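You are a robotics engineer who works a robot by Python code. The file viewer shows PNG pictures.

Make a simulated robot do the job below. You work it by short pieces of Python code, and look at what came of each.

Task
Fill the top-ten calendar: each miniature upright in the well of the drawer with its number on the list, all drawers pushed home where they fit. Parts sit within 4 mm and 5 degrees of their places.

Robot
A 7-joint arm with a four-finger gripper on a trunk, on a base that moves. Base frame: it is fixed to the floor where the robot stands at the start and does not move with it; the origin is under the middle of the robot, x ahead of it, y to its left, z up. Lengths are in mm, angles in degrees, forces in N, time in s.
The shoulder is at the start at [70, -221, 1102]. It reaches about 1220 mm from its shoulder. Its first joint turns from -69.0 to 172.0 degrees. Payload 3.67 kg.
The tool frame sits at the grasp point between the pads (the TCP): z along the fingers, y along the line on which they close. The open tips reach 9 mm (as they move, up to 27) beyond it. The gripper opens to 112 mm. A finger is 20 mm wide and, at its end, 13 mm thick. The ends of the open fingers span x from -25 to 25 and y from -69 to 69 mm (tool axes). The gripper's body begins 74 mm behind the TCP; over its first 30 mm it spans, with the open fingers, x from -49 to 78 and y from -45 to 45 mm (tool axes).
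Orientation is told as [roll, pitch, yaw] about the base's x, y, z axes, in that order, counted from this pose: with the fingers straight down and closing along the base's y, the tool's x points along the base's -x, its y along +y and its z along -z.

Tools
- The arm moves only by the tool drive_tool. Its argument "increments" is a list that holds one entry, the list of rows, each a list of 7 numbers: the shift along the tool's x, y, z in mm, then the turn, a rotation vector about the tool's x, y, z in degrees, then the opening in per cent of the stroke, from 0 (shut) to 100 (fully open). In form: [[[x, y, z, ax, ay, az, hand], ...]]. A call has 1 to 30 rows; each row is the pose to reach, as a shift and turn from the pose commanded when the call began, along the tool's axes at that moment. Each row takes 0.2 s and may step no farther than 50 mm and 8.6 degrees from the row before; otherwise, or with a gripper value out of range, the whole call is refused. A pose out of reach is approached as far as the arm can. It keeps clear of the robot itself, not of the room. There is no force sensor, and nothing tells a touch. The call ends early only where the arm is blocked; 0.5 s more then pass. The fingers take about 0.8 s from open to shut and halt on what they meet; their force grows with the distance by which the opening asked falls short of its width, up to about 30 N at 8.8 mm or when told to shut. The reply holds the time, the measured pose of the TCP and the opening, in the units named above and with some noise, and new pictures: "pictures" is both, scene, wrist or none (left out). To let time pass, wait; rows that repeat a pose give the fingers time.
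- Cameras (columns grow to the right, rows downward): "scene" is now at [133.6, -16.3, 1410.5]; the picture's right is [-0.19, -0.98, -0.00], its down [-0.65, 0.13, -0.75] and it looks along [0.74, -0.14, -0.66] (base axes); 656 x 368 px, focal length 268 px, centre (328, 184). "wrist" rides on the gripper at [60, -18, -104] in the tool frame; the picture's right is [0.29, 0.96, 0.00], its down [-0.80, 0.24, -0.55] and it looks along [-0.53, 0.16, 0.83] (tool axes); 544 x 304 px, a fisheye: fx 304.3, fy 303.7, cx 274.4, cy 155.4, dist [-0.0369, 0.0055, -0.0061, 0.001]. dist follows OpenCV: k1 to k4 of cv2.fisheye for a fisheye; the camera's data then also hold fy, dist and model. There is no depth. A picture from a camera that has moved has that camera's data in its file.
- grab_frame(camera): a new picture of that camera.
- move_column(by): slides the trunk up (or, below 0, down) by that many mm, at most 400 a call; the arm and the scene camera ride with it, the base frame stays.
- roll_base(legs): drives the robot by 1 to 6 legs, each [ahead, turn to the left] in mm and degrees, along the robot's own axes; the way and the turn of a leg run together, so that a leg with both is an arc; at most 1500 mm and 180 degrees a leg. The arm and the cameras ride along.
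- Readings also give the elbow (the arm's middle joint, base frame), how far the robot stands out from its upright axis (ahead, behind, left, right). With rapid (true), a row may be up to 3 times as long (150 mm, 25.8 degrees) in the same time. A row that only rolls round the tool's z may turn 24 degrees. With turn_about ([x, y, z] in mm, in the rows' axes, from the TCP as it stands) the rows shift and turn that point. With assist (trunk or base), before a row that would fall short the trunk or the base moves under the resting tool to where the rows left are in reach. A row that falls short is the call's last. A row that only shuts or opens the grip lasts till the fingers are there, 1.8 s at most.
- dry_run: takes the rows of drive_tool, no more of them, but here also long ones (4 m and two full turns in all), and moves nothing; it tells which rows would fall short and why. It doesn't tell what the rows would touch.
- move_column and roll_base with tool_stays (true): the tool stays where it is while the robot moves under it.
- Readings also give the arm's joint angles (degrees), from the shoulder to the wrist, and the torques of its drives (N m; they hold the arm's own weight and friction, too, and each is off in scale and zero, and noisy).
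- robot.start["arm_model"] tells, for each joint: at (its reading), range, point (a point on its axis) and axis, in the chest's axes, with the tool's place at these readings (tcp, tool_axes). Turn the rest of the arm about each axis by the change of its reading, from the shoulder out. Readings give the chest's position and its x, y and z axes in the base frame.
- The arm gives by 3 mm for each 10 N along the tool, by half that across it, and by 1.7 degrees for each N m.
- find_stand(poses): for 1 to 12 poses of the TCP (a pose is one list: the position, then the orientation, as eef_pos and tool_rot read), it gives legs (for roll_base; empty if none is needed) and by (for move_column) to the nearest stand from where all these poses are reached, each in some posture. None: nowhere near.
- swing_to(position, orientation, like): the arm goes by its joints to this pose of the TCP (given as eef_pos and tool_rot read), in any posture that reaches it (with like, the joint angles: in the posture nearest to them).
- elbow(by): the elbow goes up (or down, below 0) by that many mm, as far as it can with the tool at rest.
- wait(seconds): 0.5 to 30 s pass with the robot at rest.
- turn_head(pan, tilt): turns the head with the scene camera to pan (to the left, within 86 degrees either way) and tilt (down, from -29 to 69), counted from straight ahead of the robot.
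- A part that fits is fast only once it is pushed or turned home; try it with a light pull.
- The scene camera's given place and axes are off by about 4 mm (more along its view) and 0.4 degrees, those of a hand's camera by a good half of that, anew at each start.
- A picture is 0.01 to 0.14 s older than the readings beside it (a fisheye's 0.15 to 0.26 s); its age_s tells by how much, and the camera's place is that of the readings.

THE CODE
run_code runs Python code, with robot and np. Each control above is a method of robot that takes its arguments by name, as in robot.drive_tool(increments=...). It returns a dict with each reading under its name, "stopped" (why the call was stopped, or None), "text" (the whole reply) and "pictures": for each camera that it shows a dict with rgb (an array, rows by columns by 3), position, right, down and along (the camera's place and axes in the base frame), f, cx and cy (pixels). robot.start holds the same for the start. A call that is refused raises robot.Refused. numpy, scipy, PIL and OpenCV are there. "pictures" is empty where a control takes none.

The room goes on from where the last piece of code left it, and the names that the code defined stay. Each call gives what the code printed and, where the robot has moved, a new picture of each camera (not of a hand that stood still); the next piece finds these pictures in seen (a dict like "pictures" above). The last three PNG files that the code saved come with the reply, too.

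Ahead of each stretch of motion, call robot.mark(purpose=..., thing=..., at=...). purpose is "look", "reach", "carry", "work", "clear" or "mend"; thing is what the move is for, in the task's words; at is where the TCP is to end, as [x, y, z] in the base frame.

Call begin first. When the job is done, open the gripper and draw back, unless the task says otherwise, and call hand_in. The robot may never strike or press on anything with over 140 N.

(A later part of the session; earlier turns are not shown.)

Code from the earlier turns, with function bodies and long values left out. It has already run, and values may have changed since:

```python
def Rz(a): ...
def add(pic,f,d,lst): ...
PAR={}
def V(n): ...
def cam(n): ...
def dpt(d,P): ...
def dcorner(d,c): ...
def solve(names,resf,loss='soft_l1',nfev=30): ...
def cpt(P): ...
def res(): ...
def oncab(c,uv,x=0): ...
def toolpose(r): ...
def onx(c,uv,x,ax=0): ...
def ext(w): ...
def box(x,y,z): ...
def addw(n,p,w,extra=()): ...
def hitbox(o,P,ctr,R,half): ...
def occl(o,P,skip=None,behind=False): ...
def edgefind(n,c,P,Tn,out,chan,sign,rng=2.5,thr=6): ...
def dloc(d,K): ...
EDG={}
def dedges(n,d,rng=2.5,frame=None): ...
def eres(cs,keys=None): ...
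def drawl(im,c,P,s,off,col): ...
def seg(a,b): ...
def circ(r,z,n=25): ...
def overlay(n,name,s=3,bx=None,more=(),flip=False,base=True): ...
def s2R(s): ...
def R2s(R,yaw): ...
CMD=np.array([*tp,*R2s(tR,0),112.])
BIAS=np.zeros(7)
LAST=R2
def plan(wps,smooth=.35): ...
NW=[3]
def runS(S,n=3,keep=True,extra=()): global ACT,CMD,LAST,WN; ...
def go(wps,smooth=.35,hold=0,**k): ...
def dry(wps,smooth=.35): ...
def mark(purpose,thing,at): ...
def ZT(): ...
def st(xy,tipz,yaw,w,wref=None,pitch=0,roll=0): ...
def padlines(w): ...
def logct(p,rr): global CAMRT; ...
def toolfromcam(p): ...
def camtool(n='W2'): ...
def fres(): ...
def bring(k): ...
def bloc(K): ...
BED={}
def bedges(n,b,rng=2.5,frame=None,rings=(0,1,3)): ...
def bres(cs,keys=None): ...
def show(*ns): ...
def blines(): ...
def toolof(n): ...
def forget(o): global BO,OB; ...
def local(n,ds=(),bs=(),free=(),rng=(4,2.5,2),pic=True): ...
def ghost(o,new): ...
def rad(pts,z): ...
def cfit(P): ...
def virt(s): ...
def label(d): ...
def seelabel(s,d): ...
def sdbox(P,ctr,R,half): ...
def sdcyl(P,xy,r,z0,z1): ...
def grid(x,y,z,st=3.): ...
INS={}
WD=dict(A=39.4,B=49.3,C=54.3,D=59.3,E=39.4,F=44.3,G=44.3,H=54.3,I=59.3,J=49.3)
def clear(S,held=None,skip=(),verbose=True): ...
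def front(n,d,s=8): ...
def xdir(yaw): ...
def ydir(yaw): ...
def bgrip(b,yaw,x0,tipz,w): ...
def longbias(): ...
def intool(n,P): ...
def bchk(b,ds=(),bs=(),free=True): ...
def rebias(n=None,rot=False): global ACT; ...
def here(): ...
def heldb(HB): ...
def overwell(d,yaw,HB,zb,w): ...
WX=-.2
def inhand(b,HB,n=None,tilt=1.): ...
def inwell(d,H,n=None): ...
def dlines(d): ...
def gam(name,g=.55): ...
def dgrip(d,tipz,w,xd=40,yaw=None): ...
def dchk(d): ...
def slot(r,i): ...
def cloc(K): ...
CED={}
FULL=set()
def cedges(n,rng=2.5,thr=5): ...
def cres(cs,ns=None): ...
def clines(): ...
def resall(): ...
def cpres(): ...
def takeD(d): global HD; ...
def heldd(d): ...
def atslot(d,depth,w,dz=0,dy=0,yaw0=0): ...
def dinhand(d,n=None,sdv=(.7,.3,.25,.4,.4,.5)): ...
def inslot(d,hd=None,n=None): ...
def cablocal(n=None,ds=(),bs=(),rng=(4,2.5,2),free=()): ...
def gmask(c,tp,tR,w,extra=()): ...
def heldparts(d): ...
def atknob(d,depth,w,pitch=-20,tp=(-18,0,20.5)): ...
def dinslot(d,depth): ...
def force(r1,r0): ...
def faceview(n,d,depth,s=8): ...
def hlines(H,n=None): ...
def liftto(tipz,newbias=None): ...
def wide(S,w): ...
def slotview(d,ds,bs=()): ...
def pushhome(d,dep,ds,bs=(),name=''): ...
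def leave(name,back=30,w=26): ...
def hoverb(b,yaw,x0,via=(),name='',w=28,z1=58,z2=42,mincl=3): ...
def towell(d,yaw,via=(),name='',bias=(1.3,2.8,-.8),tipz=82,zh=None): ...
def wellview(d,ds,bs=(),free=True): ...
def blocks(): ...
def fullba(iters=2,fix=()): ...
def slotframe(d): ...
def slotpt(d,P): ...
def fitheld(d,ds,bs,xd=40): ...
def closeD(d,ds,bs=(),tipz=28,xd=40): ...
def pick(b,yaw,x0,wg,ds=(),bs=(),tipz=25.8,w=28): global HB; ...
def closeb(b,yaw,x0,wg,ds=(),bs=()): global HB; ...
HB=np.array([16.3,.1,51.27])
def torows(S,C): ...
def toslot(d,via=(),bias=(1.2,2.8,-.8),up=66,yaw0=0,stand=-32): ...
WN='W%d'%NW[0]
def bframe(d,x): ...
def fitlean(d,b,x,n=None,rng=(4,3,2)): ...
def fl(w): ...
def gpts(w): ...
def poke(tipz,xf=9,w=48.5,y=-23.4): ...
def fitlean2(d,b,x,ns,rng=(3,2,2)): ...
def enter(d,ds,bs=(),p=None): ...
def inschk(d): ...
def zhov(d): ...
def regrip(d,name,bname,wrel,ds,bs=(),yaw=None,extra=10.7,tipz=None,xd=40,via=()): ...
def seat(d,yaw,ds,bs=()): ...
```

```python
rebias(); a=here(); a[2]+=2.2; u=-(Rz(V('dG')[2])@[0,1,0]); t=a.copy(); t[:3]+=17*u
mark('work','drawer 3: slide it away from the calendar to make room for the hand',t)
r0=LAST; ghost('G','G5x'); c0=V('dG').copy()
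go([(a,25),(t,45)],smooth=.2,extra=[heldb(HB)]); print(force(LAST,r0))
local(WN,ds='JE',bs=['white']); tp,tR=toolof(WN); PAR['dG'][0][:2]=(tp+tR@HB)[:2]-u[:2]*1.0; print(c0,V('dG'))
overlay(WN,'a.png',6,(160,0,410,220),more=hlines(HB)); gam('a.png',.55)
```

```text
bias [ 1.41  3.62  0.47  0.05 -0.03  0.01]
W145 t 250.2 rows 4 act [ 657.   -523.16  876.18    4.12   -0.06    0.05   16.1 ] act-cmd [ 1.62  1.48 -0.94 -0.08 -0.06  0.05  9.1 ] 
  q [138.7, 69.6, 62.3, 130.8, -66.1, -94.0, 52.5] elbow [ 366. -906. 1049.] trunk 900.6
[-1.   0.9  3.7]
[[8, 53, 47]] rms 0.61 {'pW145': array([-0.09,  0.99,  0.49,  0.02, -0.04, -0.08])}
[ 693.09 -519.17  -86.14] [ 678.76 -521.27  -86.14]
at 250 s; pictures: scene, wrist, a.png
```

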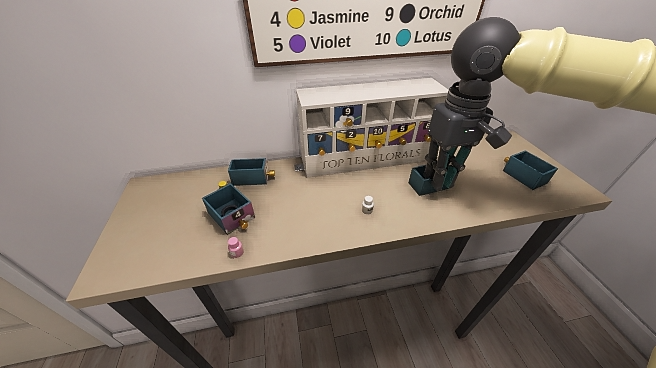

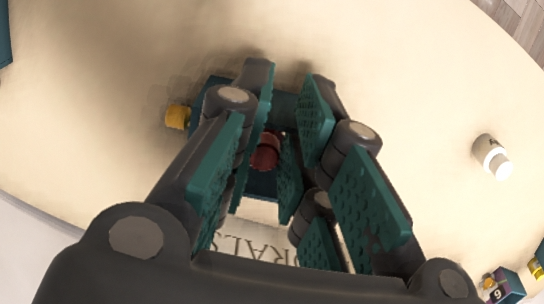

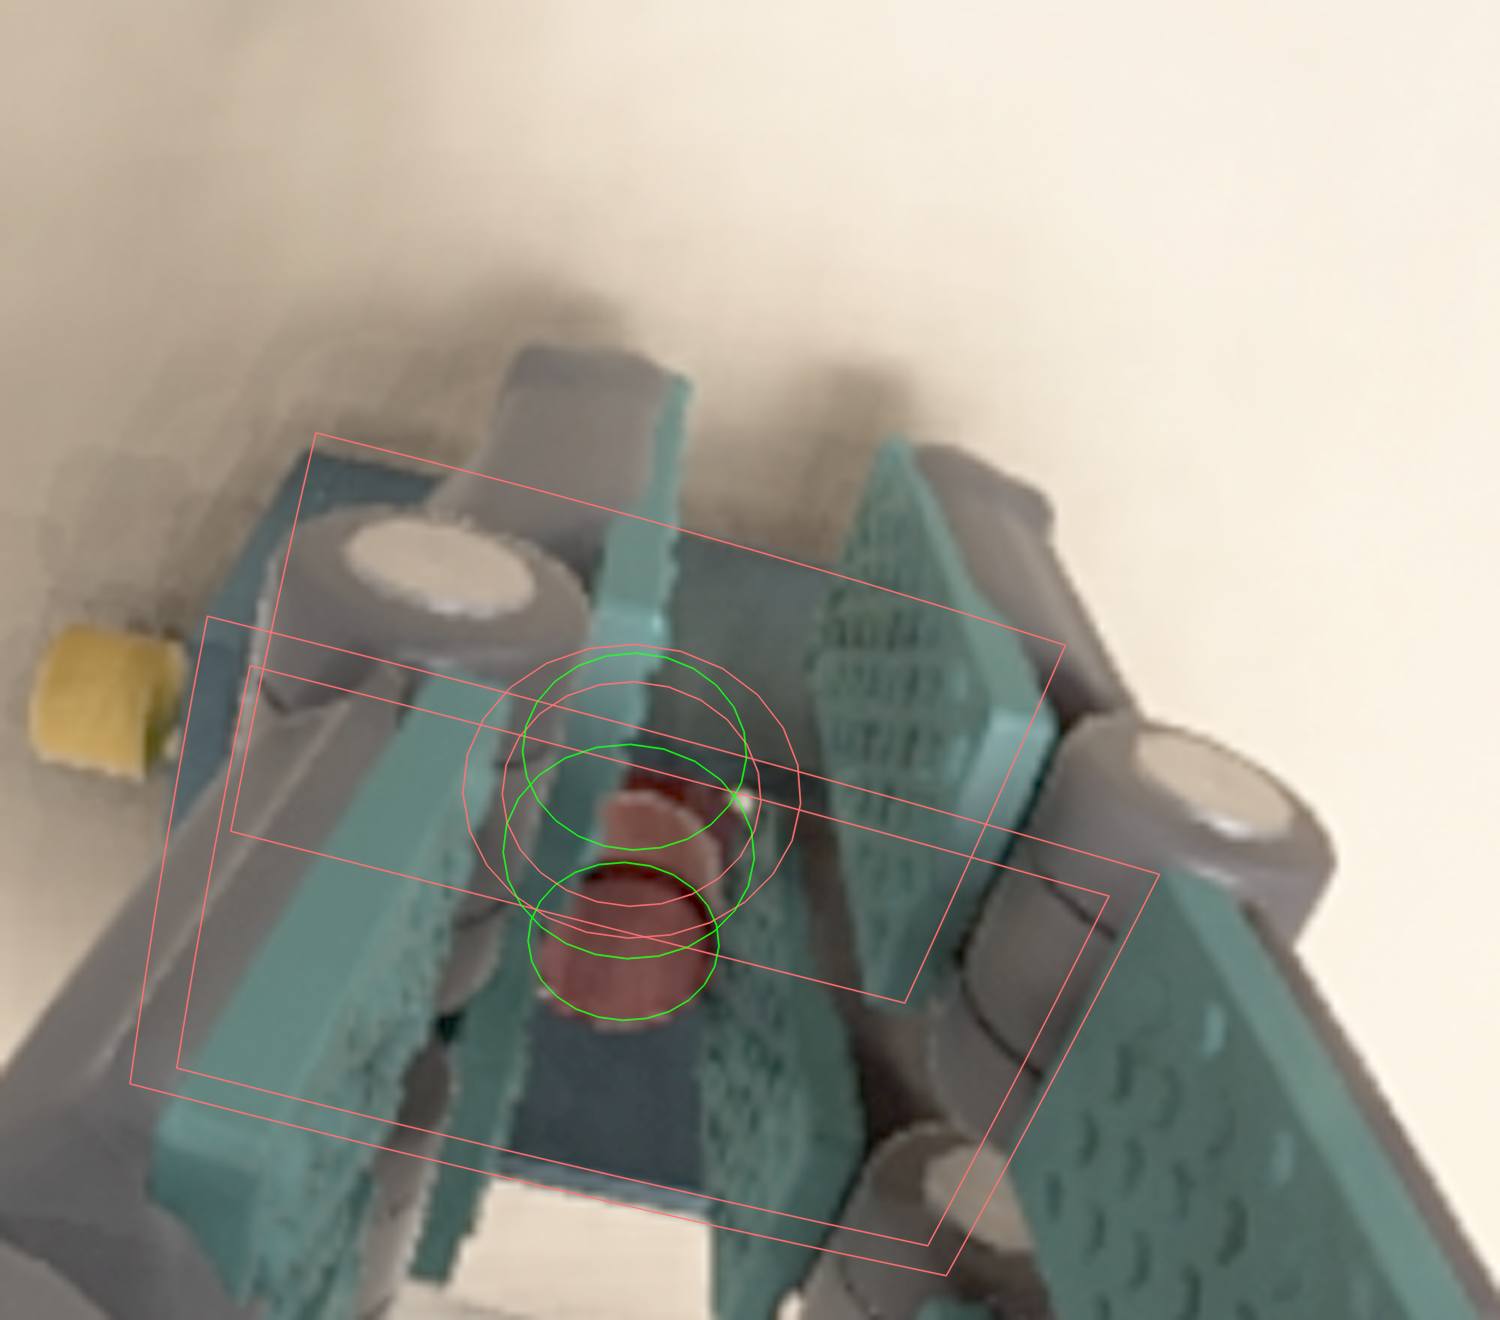

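```python
PAR['dG'][0][:]+=[0.2,-.5,2.8]
wellview('G','JE',['white'])
regrip('G','3','Rose miniature (red)',23.5,'J',['white'],yaw=95)
```

```text
[[12, 8, 53, 47]] rms 0.6 {'pW145': array([-0.09,  0.98,  0.52,  0.01, -0.04, -0.08]), 'dG': array([ 679.47, -525.95,  -83.77])}
bottle bottom rel. well [-4.58 -1.19  4.81] yaw [87.93 -0.07 -0.02]
bias [ 2.69  1.69 -0.85 -0.04 -0.07 -0.02]
clearance {'G': (1.8, 0)}
W146 t 250.8 rows 1 act [ 657.45 -523.24  875.82    4.22   -0.01    0.03   23.7 ] act-cmd [ 2.07  1.4  -1.3   0.02 -0.01  0.03  0.2 ] 
  q [138.7, 69.7, 62.3, 130.8, -66.0, -94.0, 52.4] elbow [ 365. -907. 1050.] trunk 900.7
clearance {'G': (2.8, 0), 'cab': (19.4, 8), 'knobF': (12.0, 14)}
clearance {'G': (5.1, 0), 'knobF': (11.1, 0), 'table': (21.0, 0)}
W147 t 254.8 rows 15 act [ 682.87 -564.17  890.43   96.22   -0.12   -0.01   54.8 ] act-cmd [ 1.75  3.24 -1.59  0.09 -0.12 -0.01 -0.2 ] 
  q [132.9, 72.2, 69.3, 125.7, -67.9, -99.2, -44.6] elbow [ 363. -913. 1024.] trunk 900.6
[[45, 0, 0]] rms 0.67 {'pW147': array([ 0.  , -0.14,  0.21,  0.01,  0.  ,  0.  ]), 'dG': array([ 678.52, -525.57,  -83.63])}
TCP in drawer [38.85  0.04 44.05] yaw [-0.15 -0.12 -0.01]
at 255 s; pictures: scene, wrist, a.png, b.png, c.png
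```

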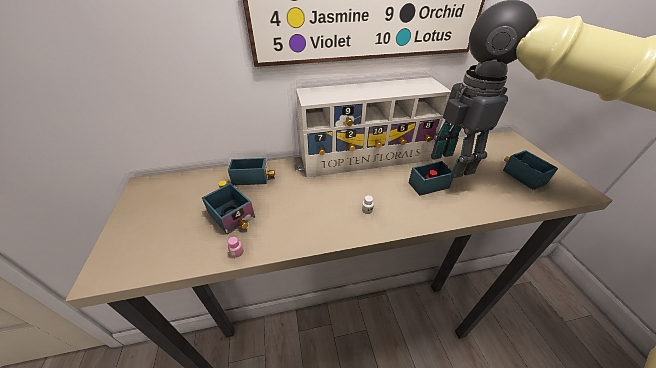

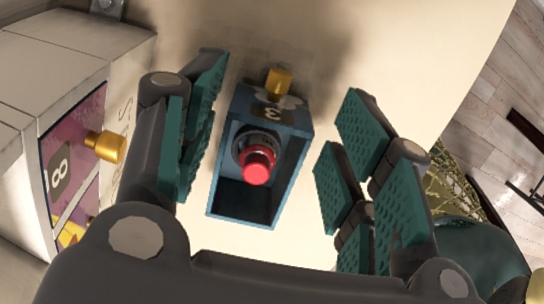

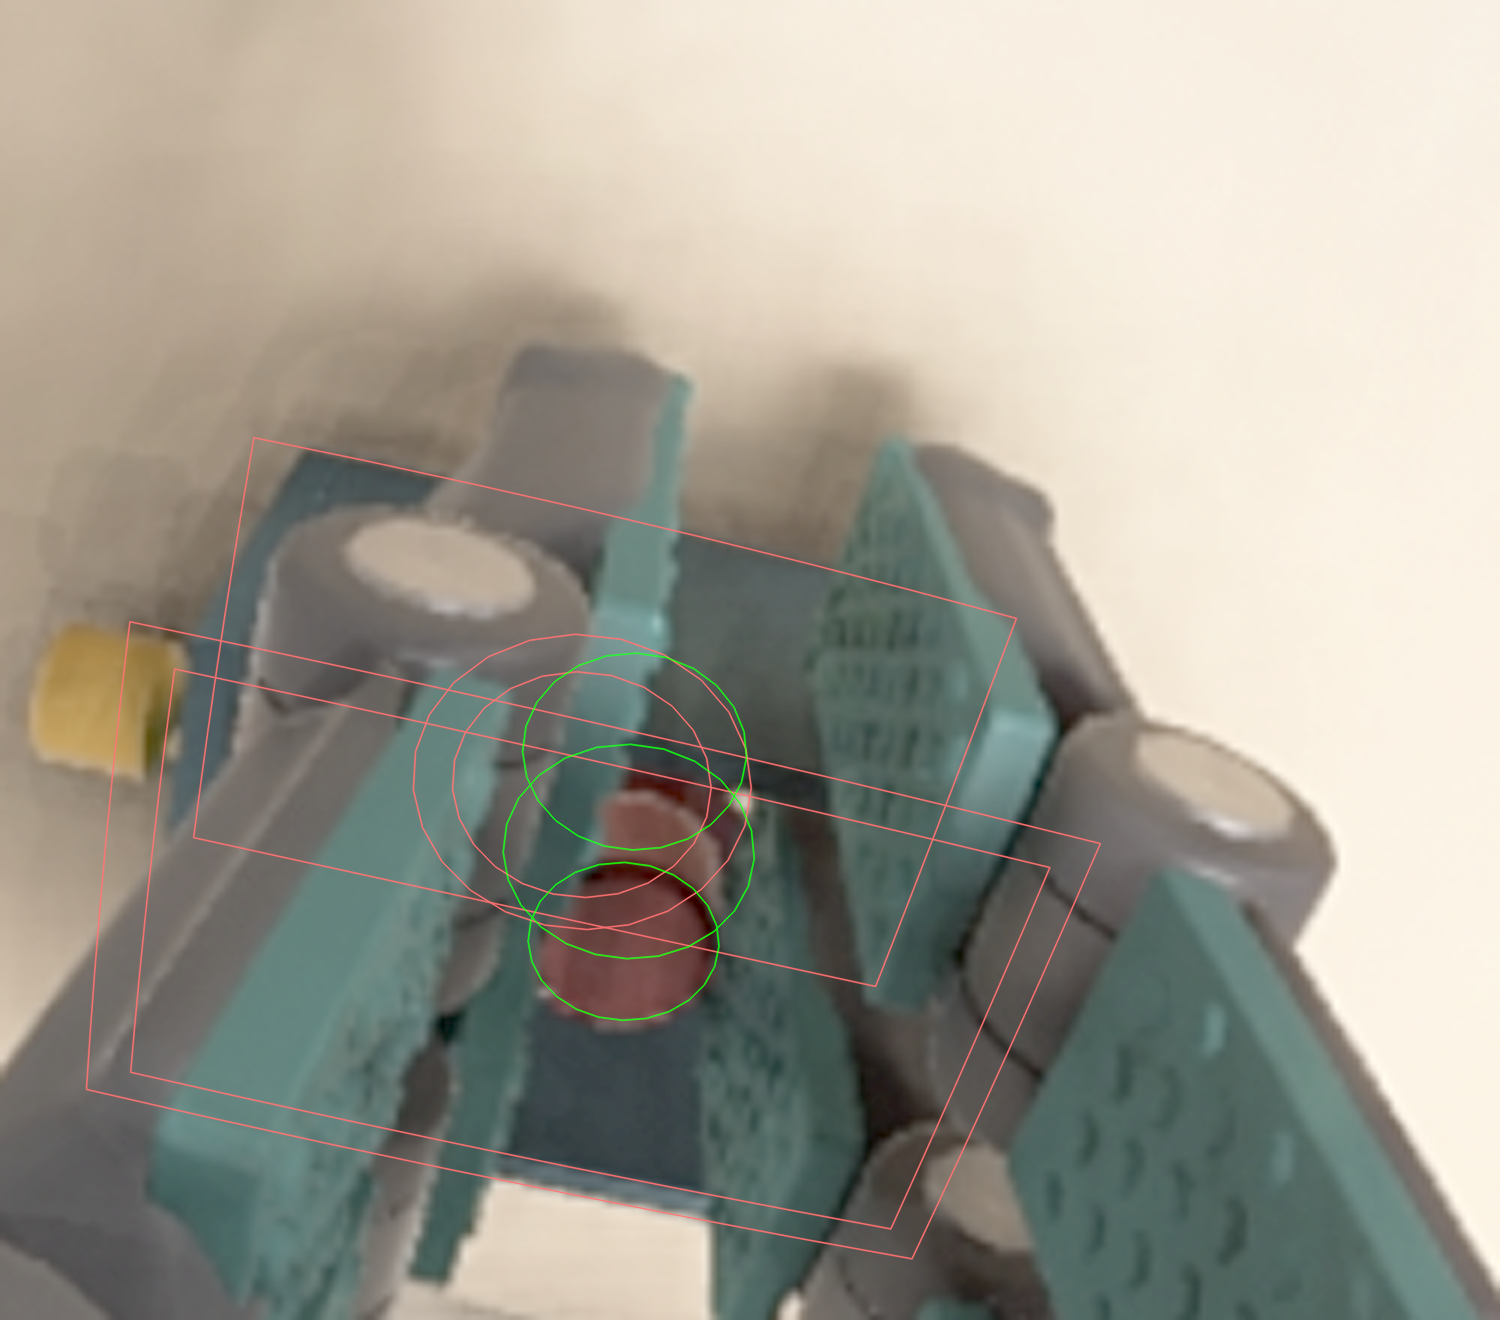

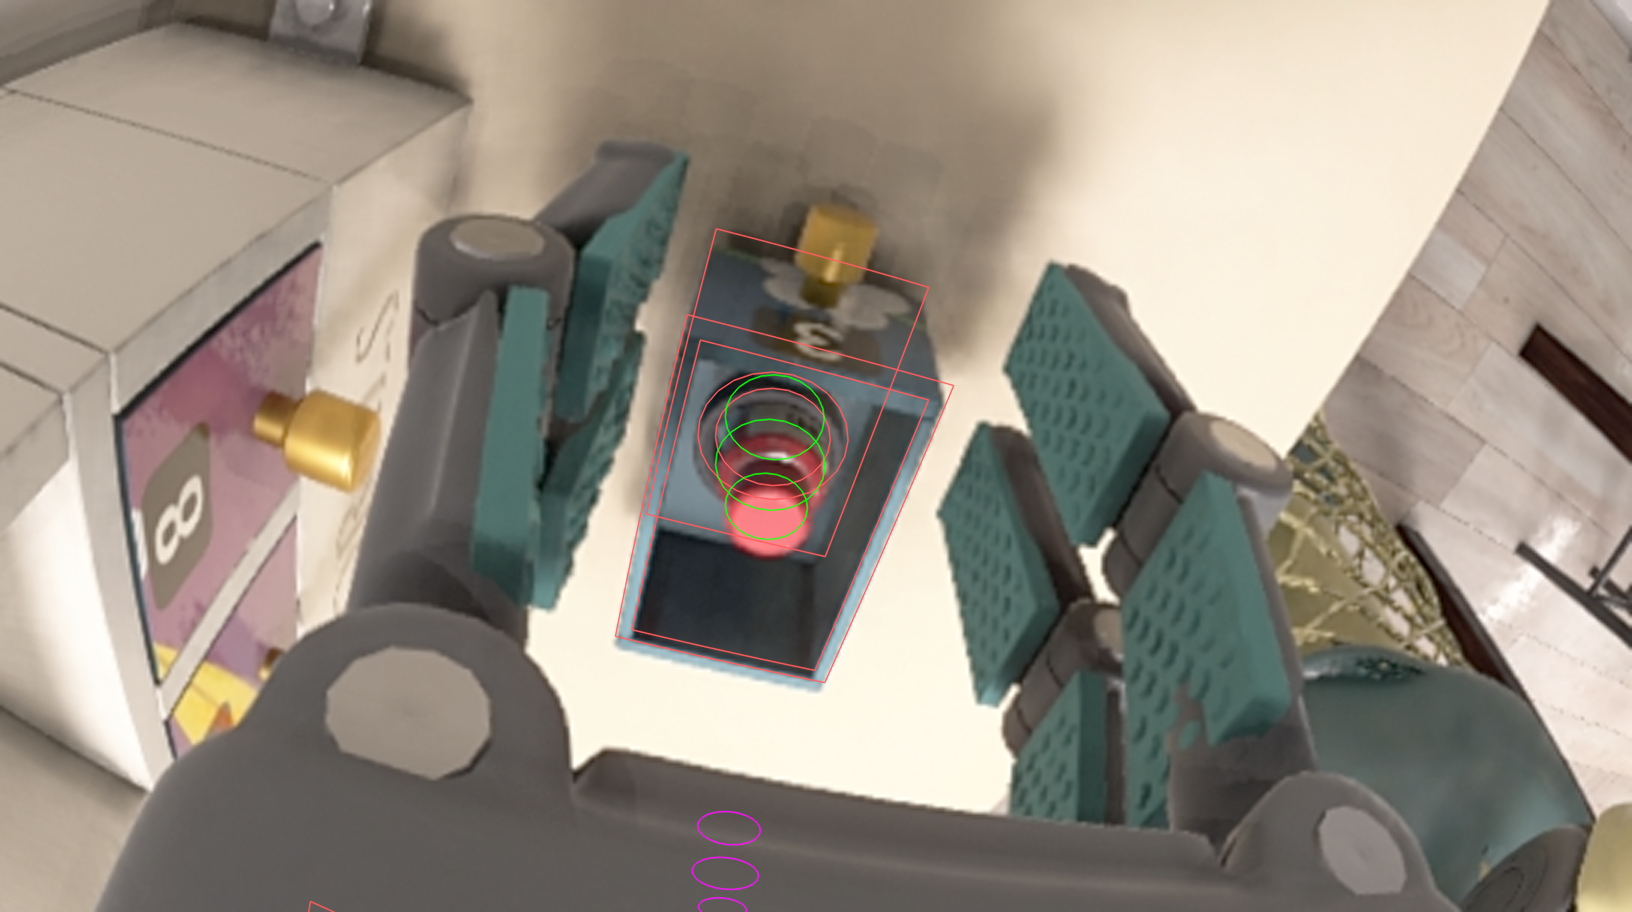

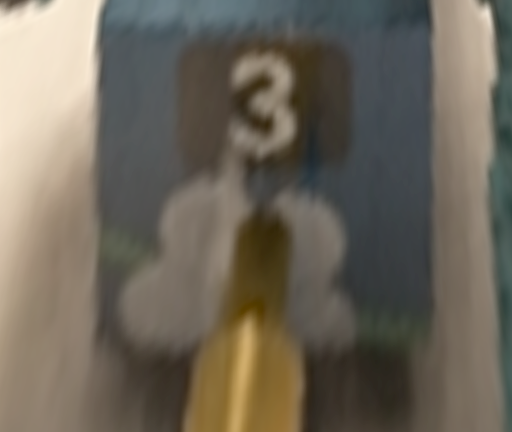

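```python
def local(n,ds=(),bs=(),free=(),rng=(4,2.5,2),pic=True):
    "fit picture n's pose and the named free parameters"
    ns=[n] if isinstance(n,str) else n
    for g in rng:
        cnt=[[dedges(m,d,g) for d in ds]+[bedges(m,b,g) for b in bs] for m in ns]
        keys={k for k in list(EDG)+list(BED) if k[0] in ns or 'd'+k[1] in free or 'b'+k[1] in free}; pn={k[0] for k in keys}
        if not keys: print('no references'); return
        def f():
            cs={m:cam(m) for m in pn}; return np.concatenate(eres(cs,keys)+bres(cs,keys))
        s=solve((['p'+m for m in ns] if pic else [])+list(free),f,nfev=8)
    print(cnt,'rms',np.std(f()).round(2),{k:V(k) for k in s}); return s
forget('G'); forget('G4148'); PAR['dG'][0][:]=[678.1,-521.7,-83.7]
local(WN,ds='G',free=['dG'],rng=(3,2.5,2)); dchk('G')
overlay(WN,'b.png',6,(180,50,350,250),more=[dpt('G',l+[WX,0,3.3]) for l in blines()]); gam('b.png',.7)
```

```text
[[60]] rms 0.62 {'pW147': array([-0.  ,  0.03, -0.04, -0.01, -0.  , -0.  ]), 'dG': array([ 678.04, -521.96,  -83.46])}
TCP in drawer [42.46 -0.01 44.37] yaw [-0.32 -0.13 -0.01]
at 255 s; pictures: b.png
```

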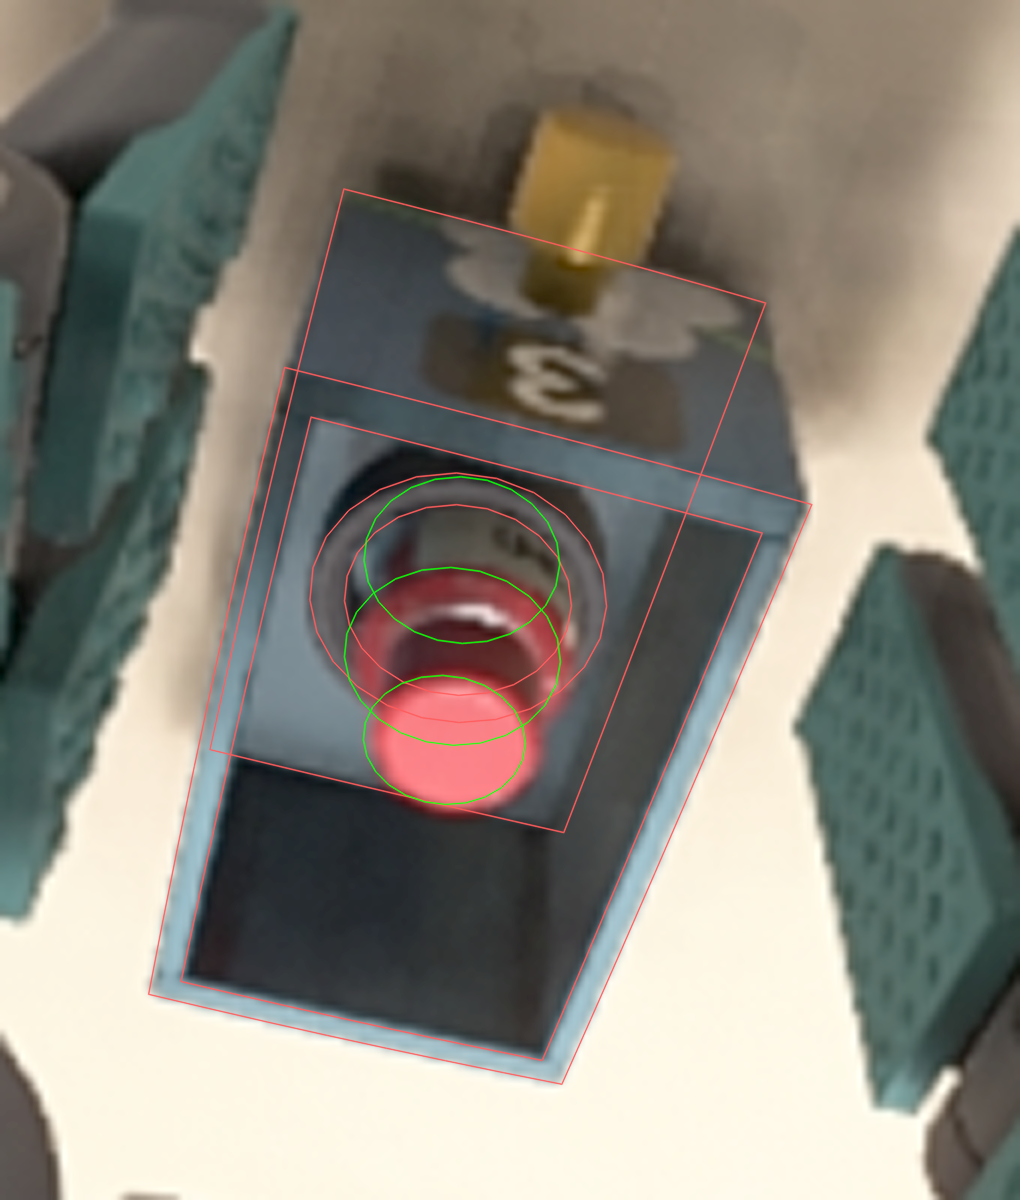

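```python
closeD('G','',tipz=22)
wg=WD['G']-8.5
via=[(np.array([650,-475,ZT()+22+100+ext(45),62,0,0,wg]),200)]
wp=toslot('G',via=via,up=50)
```

```text
bias [ 1.75  3.26 -1.53  0.09 -0.13 -0.01]
W148 t 256.5 rows 6 act [ 681.7  -562.43  869.02   96.58   -0.      0.06   45.1 ] act-cmd [ 0.85  2.53 -0.63  0.14 -0.    0.06  9.3 ] 
  q [131.9, 72.7, 68.0, 126.9, -69.6, -97.4, -44.7] elbow [ 362. -913. 1013.] trunk 900.6
no references
[[43]] rms 0.7 {'pW148': array([-0.  , -0.03,  0.05,  0.01,  0.  ,  0.  ]), 'dG': array([ 676.76, -520.31,  -84.  ])}
TCP in drawer [42.41  0.5  22.84] yaw [0.58 0.01 0.06]
HD [-42.42   0.03  49.43] [ 0.06 -0.01  0.58]
bias [ 0.85  2.52 -0.7   0.14  0.01  0.06]
clearance {'knobF': (17.9, 0), 'table': (7.9, 0), 'knobC': (11.1, 11), 'cab': (4.5, 18)}
19 rows
every row is in reach
at 257 s; pictures: scene, wrist, c.png
```

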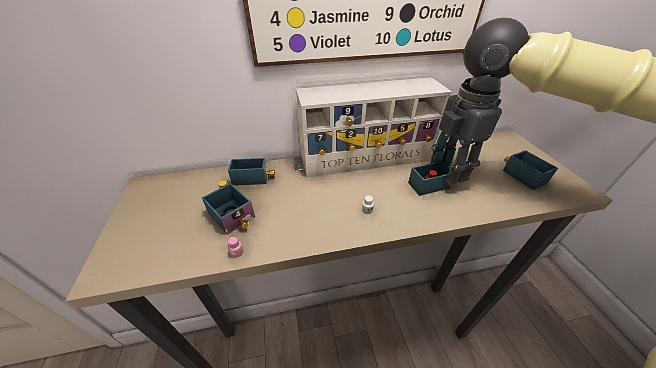

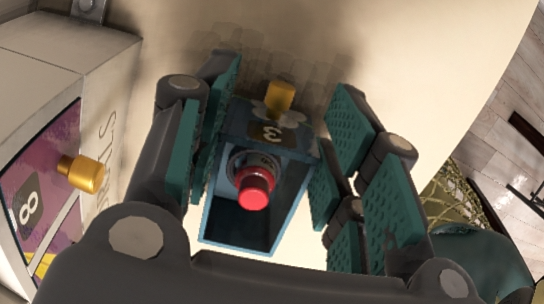

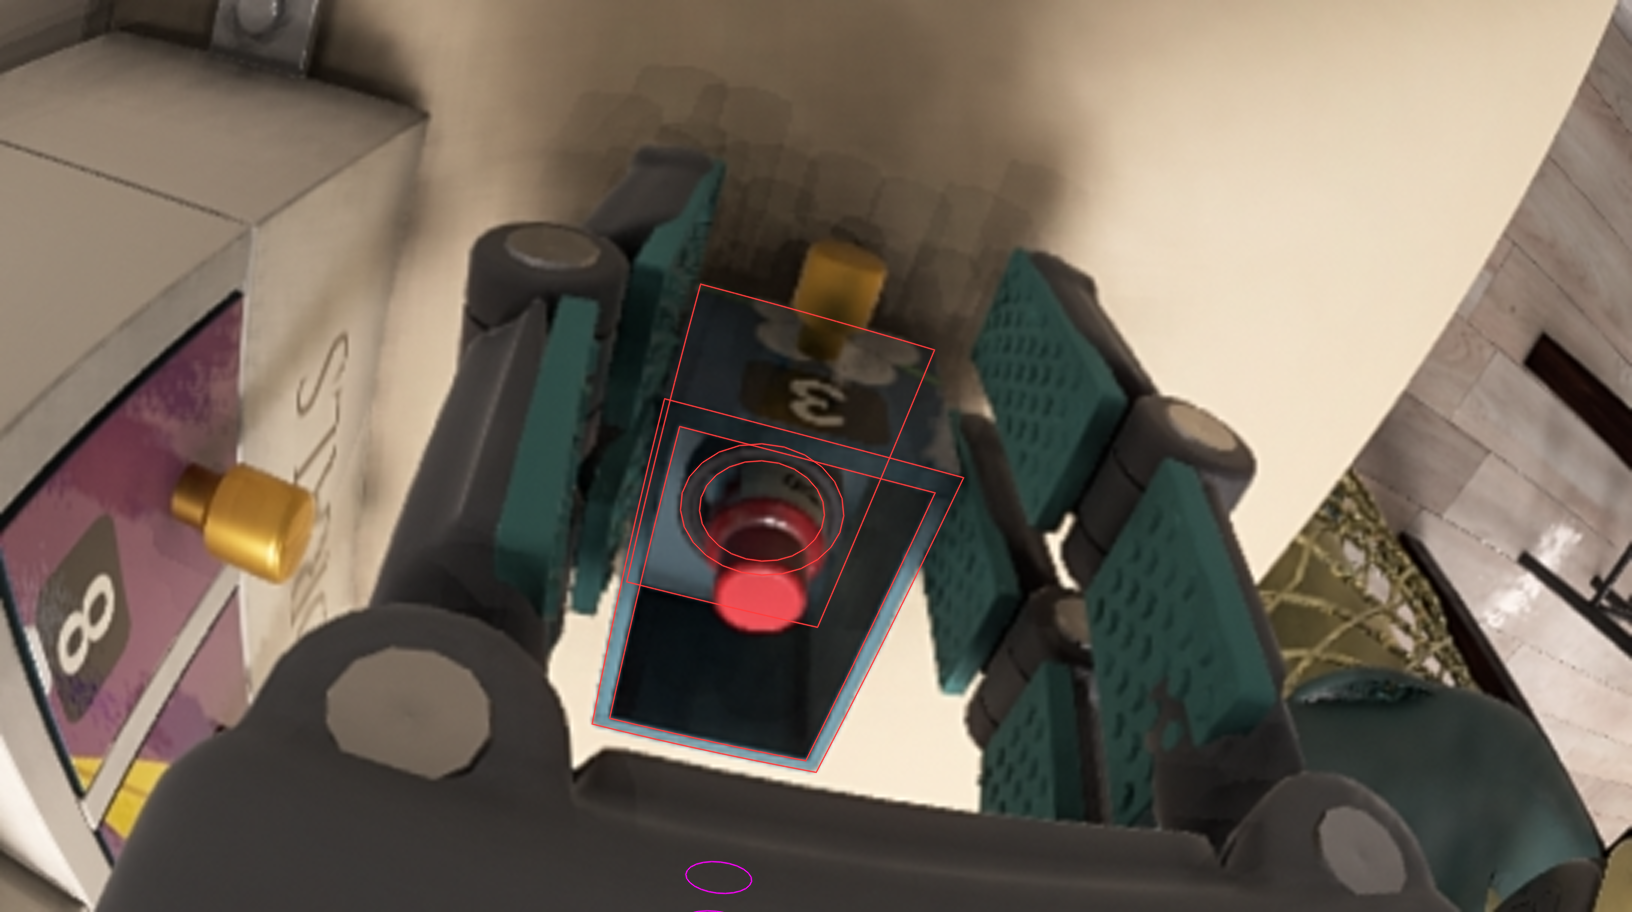

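```python
print(cedges(WN,4))
hd,ls=dinhand('G',sdv=(3,.3,3,.15,.15,.5))
tp,tR=toolof(WN); overlay(WN,'a.png',4,(0,0,400,304),more=clines()+ls+[l for l in dinslot('F',74)],base=False); gam('a.png',.7)
```

```text
4
drawer in hand 44 [-0.03 -0.03  0.04  0.   -0.03 -0.03] rms 0.58
at 257 s; pictures: a.png
```

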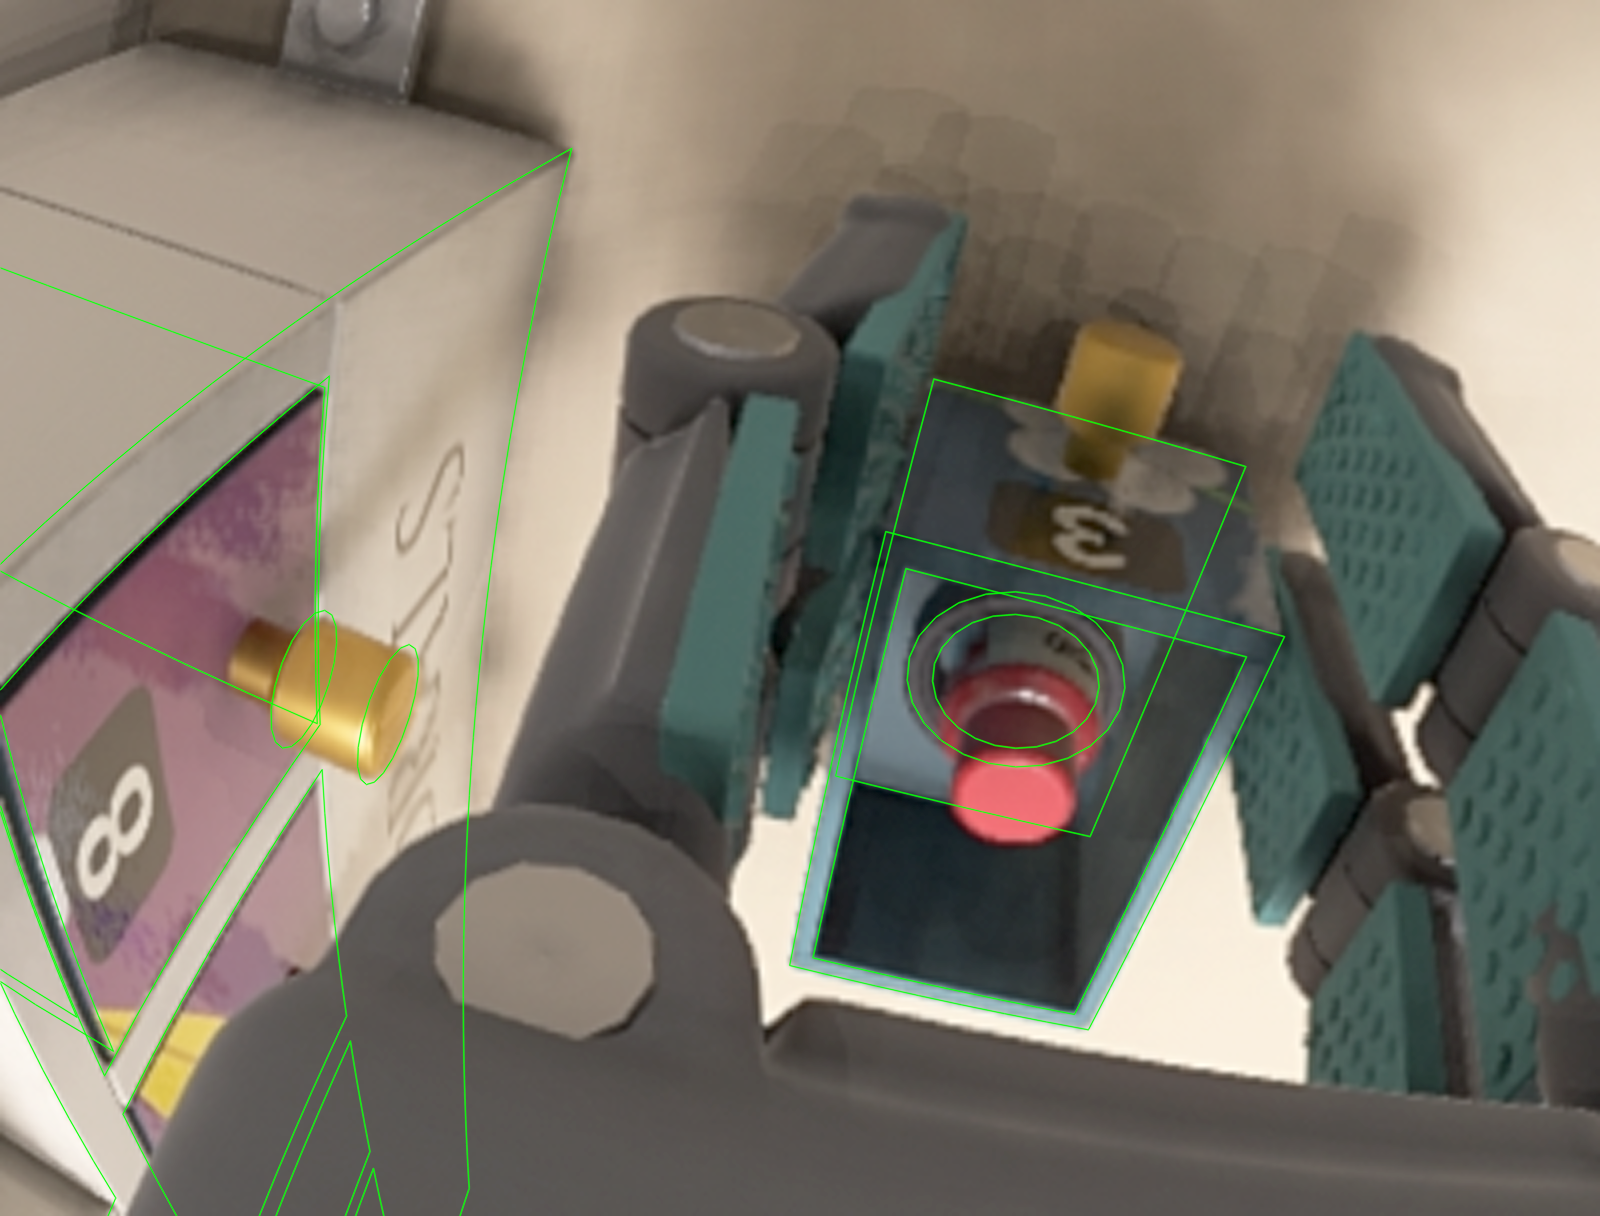

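```python
def cedges(n,rng=2.5,thr=5):
    c=cam(n); out=[]; I=np.eye(3); f=np.linspace(.12,.88,9); fish=c.get('model')=='fisheye'
    def run(K,T,O,sign):
        K=np.array(K,float); P=cpt(cloc(K)); ok,uv,nn=edgefind(n,c,P,T,O,[1/3]*3,sign,rng,thr); ok&=~occl(c['position'],P,'cab')
        ok&=((P-c['position'])@c['along']>15)
        for d,kc in INS.items(): ok&=~hitbox(c['position'],P,kc,I,np.array([10,8,8.]))[0]
        out.append((K[ok],uv[ok],nn[ok]))
    if c['position'][0]>V('cab')[0]-12: return 0
    for r in (0,1):
        for i in range(5):
            y0,y1,z0,z1=slot(r,i); o=(c['position']-cpt([0,0,0]))@Rz(V('cab')[2])
            if (r,i) in FULL:
                if USEFULL and fish and int(n[1:] if n[1:].isdigit() else 0)>140:
                    if o[1]>y0: run([[r,i,1,a] for a in f[::2]],I[2],-I[1],1) if False else None
                    if o[1]<y0+3: run([[r,i,0,a] for a in f[::2]],I[2],I[1],1) if False else None
                    run([[r,i,0,a] for a in f[::2]],I[2],I[1],1); run([[r,i,1,a] for a in f[::2]],I[2],-I[1],1); run([[r,i,a,1] for a in f[::2]],I[1],I[2],1)
                continue
            run([[r,i,0,a] for a in f],I[2],I[1],1 if (o[1]>y0 or not fish) else 0); run([[r,i,1,a] for a in f],I[2],-I[1],1 if (o[1]<y1 or not fish) else 0)
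            run([[r,i,a,1] for a in f],I[1],I[2],1)
            if fish: run([[r,i,a,0] for a in f],I[1],-I[2],0)
    run([[2,0,a,1] for a in np.linspace(.02,.98,40)],I[1],I[2],1)
    K,uv,nn=[np.concatenate(x) for x in zip(*out)]
    if len(K)>=5: CED[n]=(K,uv,nn)
    return len(K)
USEFULL=False
mark('carry','drawer 3 to its slot',atslot('G',48,40)); go(wp,extra=heldparts('G')); hd,ls=dinhand('G'); p=slotview('G','DE',['white','pink','yellow'])
USEFULL=True; p=slotview('G','DE',['white','pink','yellow'])
```

```text
W149 t 260.7 rows 19 act [ 674.71 -293.02  990.1     0.91   -0.03    0.22   45.1 ] act-cmd [ 0.29  5.27 -0.79  0.22 -0.03  0.15  9.3 ] 
  q [145.6, 38.8, 65.6, 120.4, -47.2, -82.9, 67.3] elbow [ 471. -732. 1247.] trunk 901.9
drawer in hand 49 [-0.19 -0.14  0.04 -0.02 -0.04 -0.17] rms 0.62
[57, 84, 0, 0, 47, 10] rms 0.44 [-1.13 -0.07 -0.79 -0.01 -0.1  -0.  ] sd [0.24 0.16 0.12 0.04 0.04 0.02]
back of drawer rel. slot (depth,y,z) [-5.39  1.06  0.43] rot [ 0.07 -0.07 -0.04]
[87, 84, 0, 0, 47, 10] rms 0.44 [-1.13 -0.07 -0.78 -0.01 -0.1   0.  ] sd [0.24 0.16 0.11 0.04 0.04 0.02]
back of drawer rel. slot (depth,y,z) [-5.39  1.06  0.41] rot [ 0.08 -0.07 -0.04]
at 261 s; pictures: scene, wrist, a.png
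```

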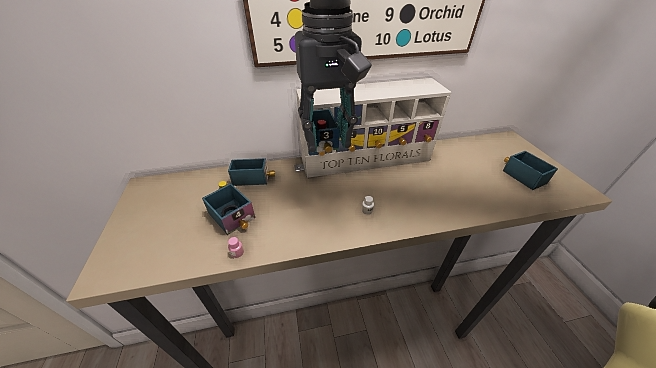

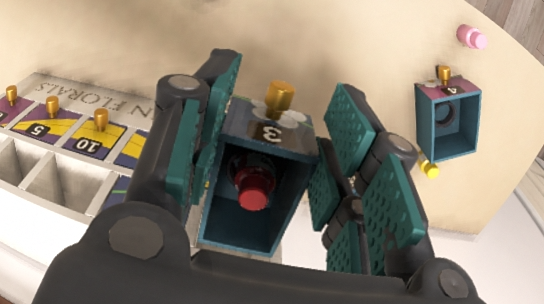

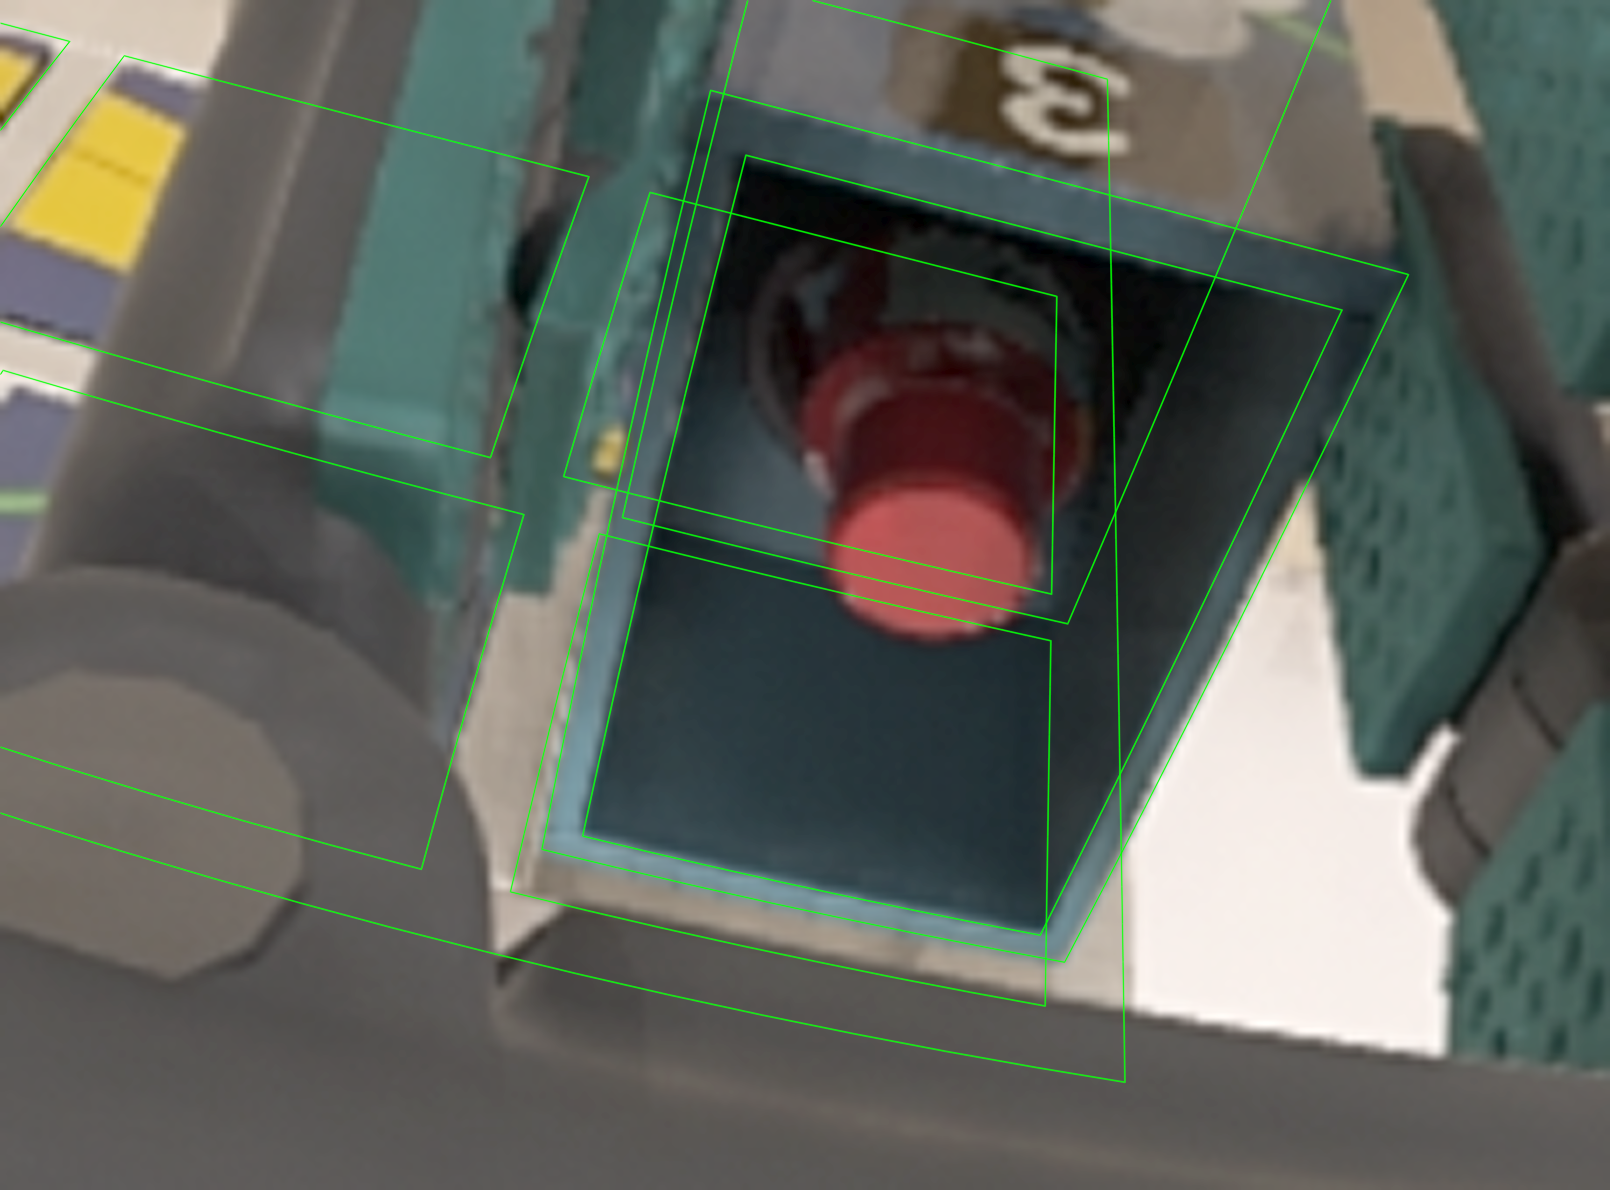

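```python
inschk('G'); p=enter('G','DE',['pink','yellow'])
```

```text
clearance {'cab': (3.0, 0), 'knobC': (13.1, 0)}
back of drawer rel. slot (depth,y,z) [-5.39  1.06  0.41] rot [ 0.08 -0.07 -0.04]
bias [ 0.25  3.84 -0.18  0.16 -0.07  0.08]
W150 t 261.5 rows 3 act [ 677.88 -296.96  990.02    0.84   -0.14    0.25   45.1 ] act-cmd [ 0.21  2.21 -0.42  0.1  -0.14  0.18  9.3 ] 
  q [145.6, 39.0, 65.4, 120.3, -47.4, -82.9, 66.9] elbow [ 470. -733. 1244.] trunk 901.9
[87, 93, 0, 46, 12] rms 0.35 [ 1.05  0.12 -0.3   0.02  0.07 -0.06] sd [0.23 0.16 0.11 0.04 0.03 0.02]
back of drawer rel. slot (depth,y,z) [-2.6  -0.15  0.08] rot [ 0.2  -0.11  0.04]
bias [-0.25  3.31 -0.13  0.2  -0.12  0.2 ]
W151 t 262.6 rows 4 act [ 687.52 -295.94  988.41    0.99   -0.18    0.38   45.1 ] act-cmd [-0.84  2.79 -2.01  0.29 -0.18  0.32  9.3 ] 
  q [145.1, 38.5, 65.0, 119.1, -47.8, -82.9, 66.1] elbow [ 473. -728. 1245.] trunk 901.9
[92, 93, 0, 46, 24] rms 0.46 [-0.08  0.77 -0.84  0.01 -0.06 -0.02] sd [0.22 0.15 0.11 0.04 0.03 0.02]
back of drawer rel. slot (depth,y,z) [ 7.78 -0.35 -0.59] rot [ 0.25 -0.19  0.08]
force [ 0.  -0.5  0.2]
bias [-0.63  2.63 -0.89  0.28 -0.19  0.25]
W152 t 264.5 rows 7 act [ 731.34 -294.61  990.25    0.83   -0.24    0.3    45.1 ] act-cmd [-0.32  3.2  -0.52  0.21 -0.25  0.24  9.3 ] 
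  q [142.4, 36.8, 64.7, 113.9, -49.4, -83.8, 63.3] elbow [ 499. -717. 1237.] trunk 901.3
[106, 95, 50, 0, 38] rms 0.48 [-0.22  0.4   0.96  0.05 -0.05 -0.11] sd [0.21 0.12 0.11 0.04 0.03 0.02]
back of drawer rel. slot (depth,y,z) [52.29  0.58 -0.44] rot [ 0.13 -0.23 -0.  ]
force [-0.2  0.3  2.4]
at 264 s; pictures: scene, wrist, a.png
```

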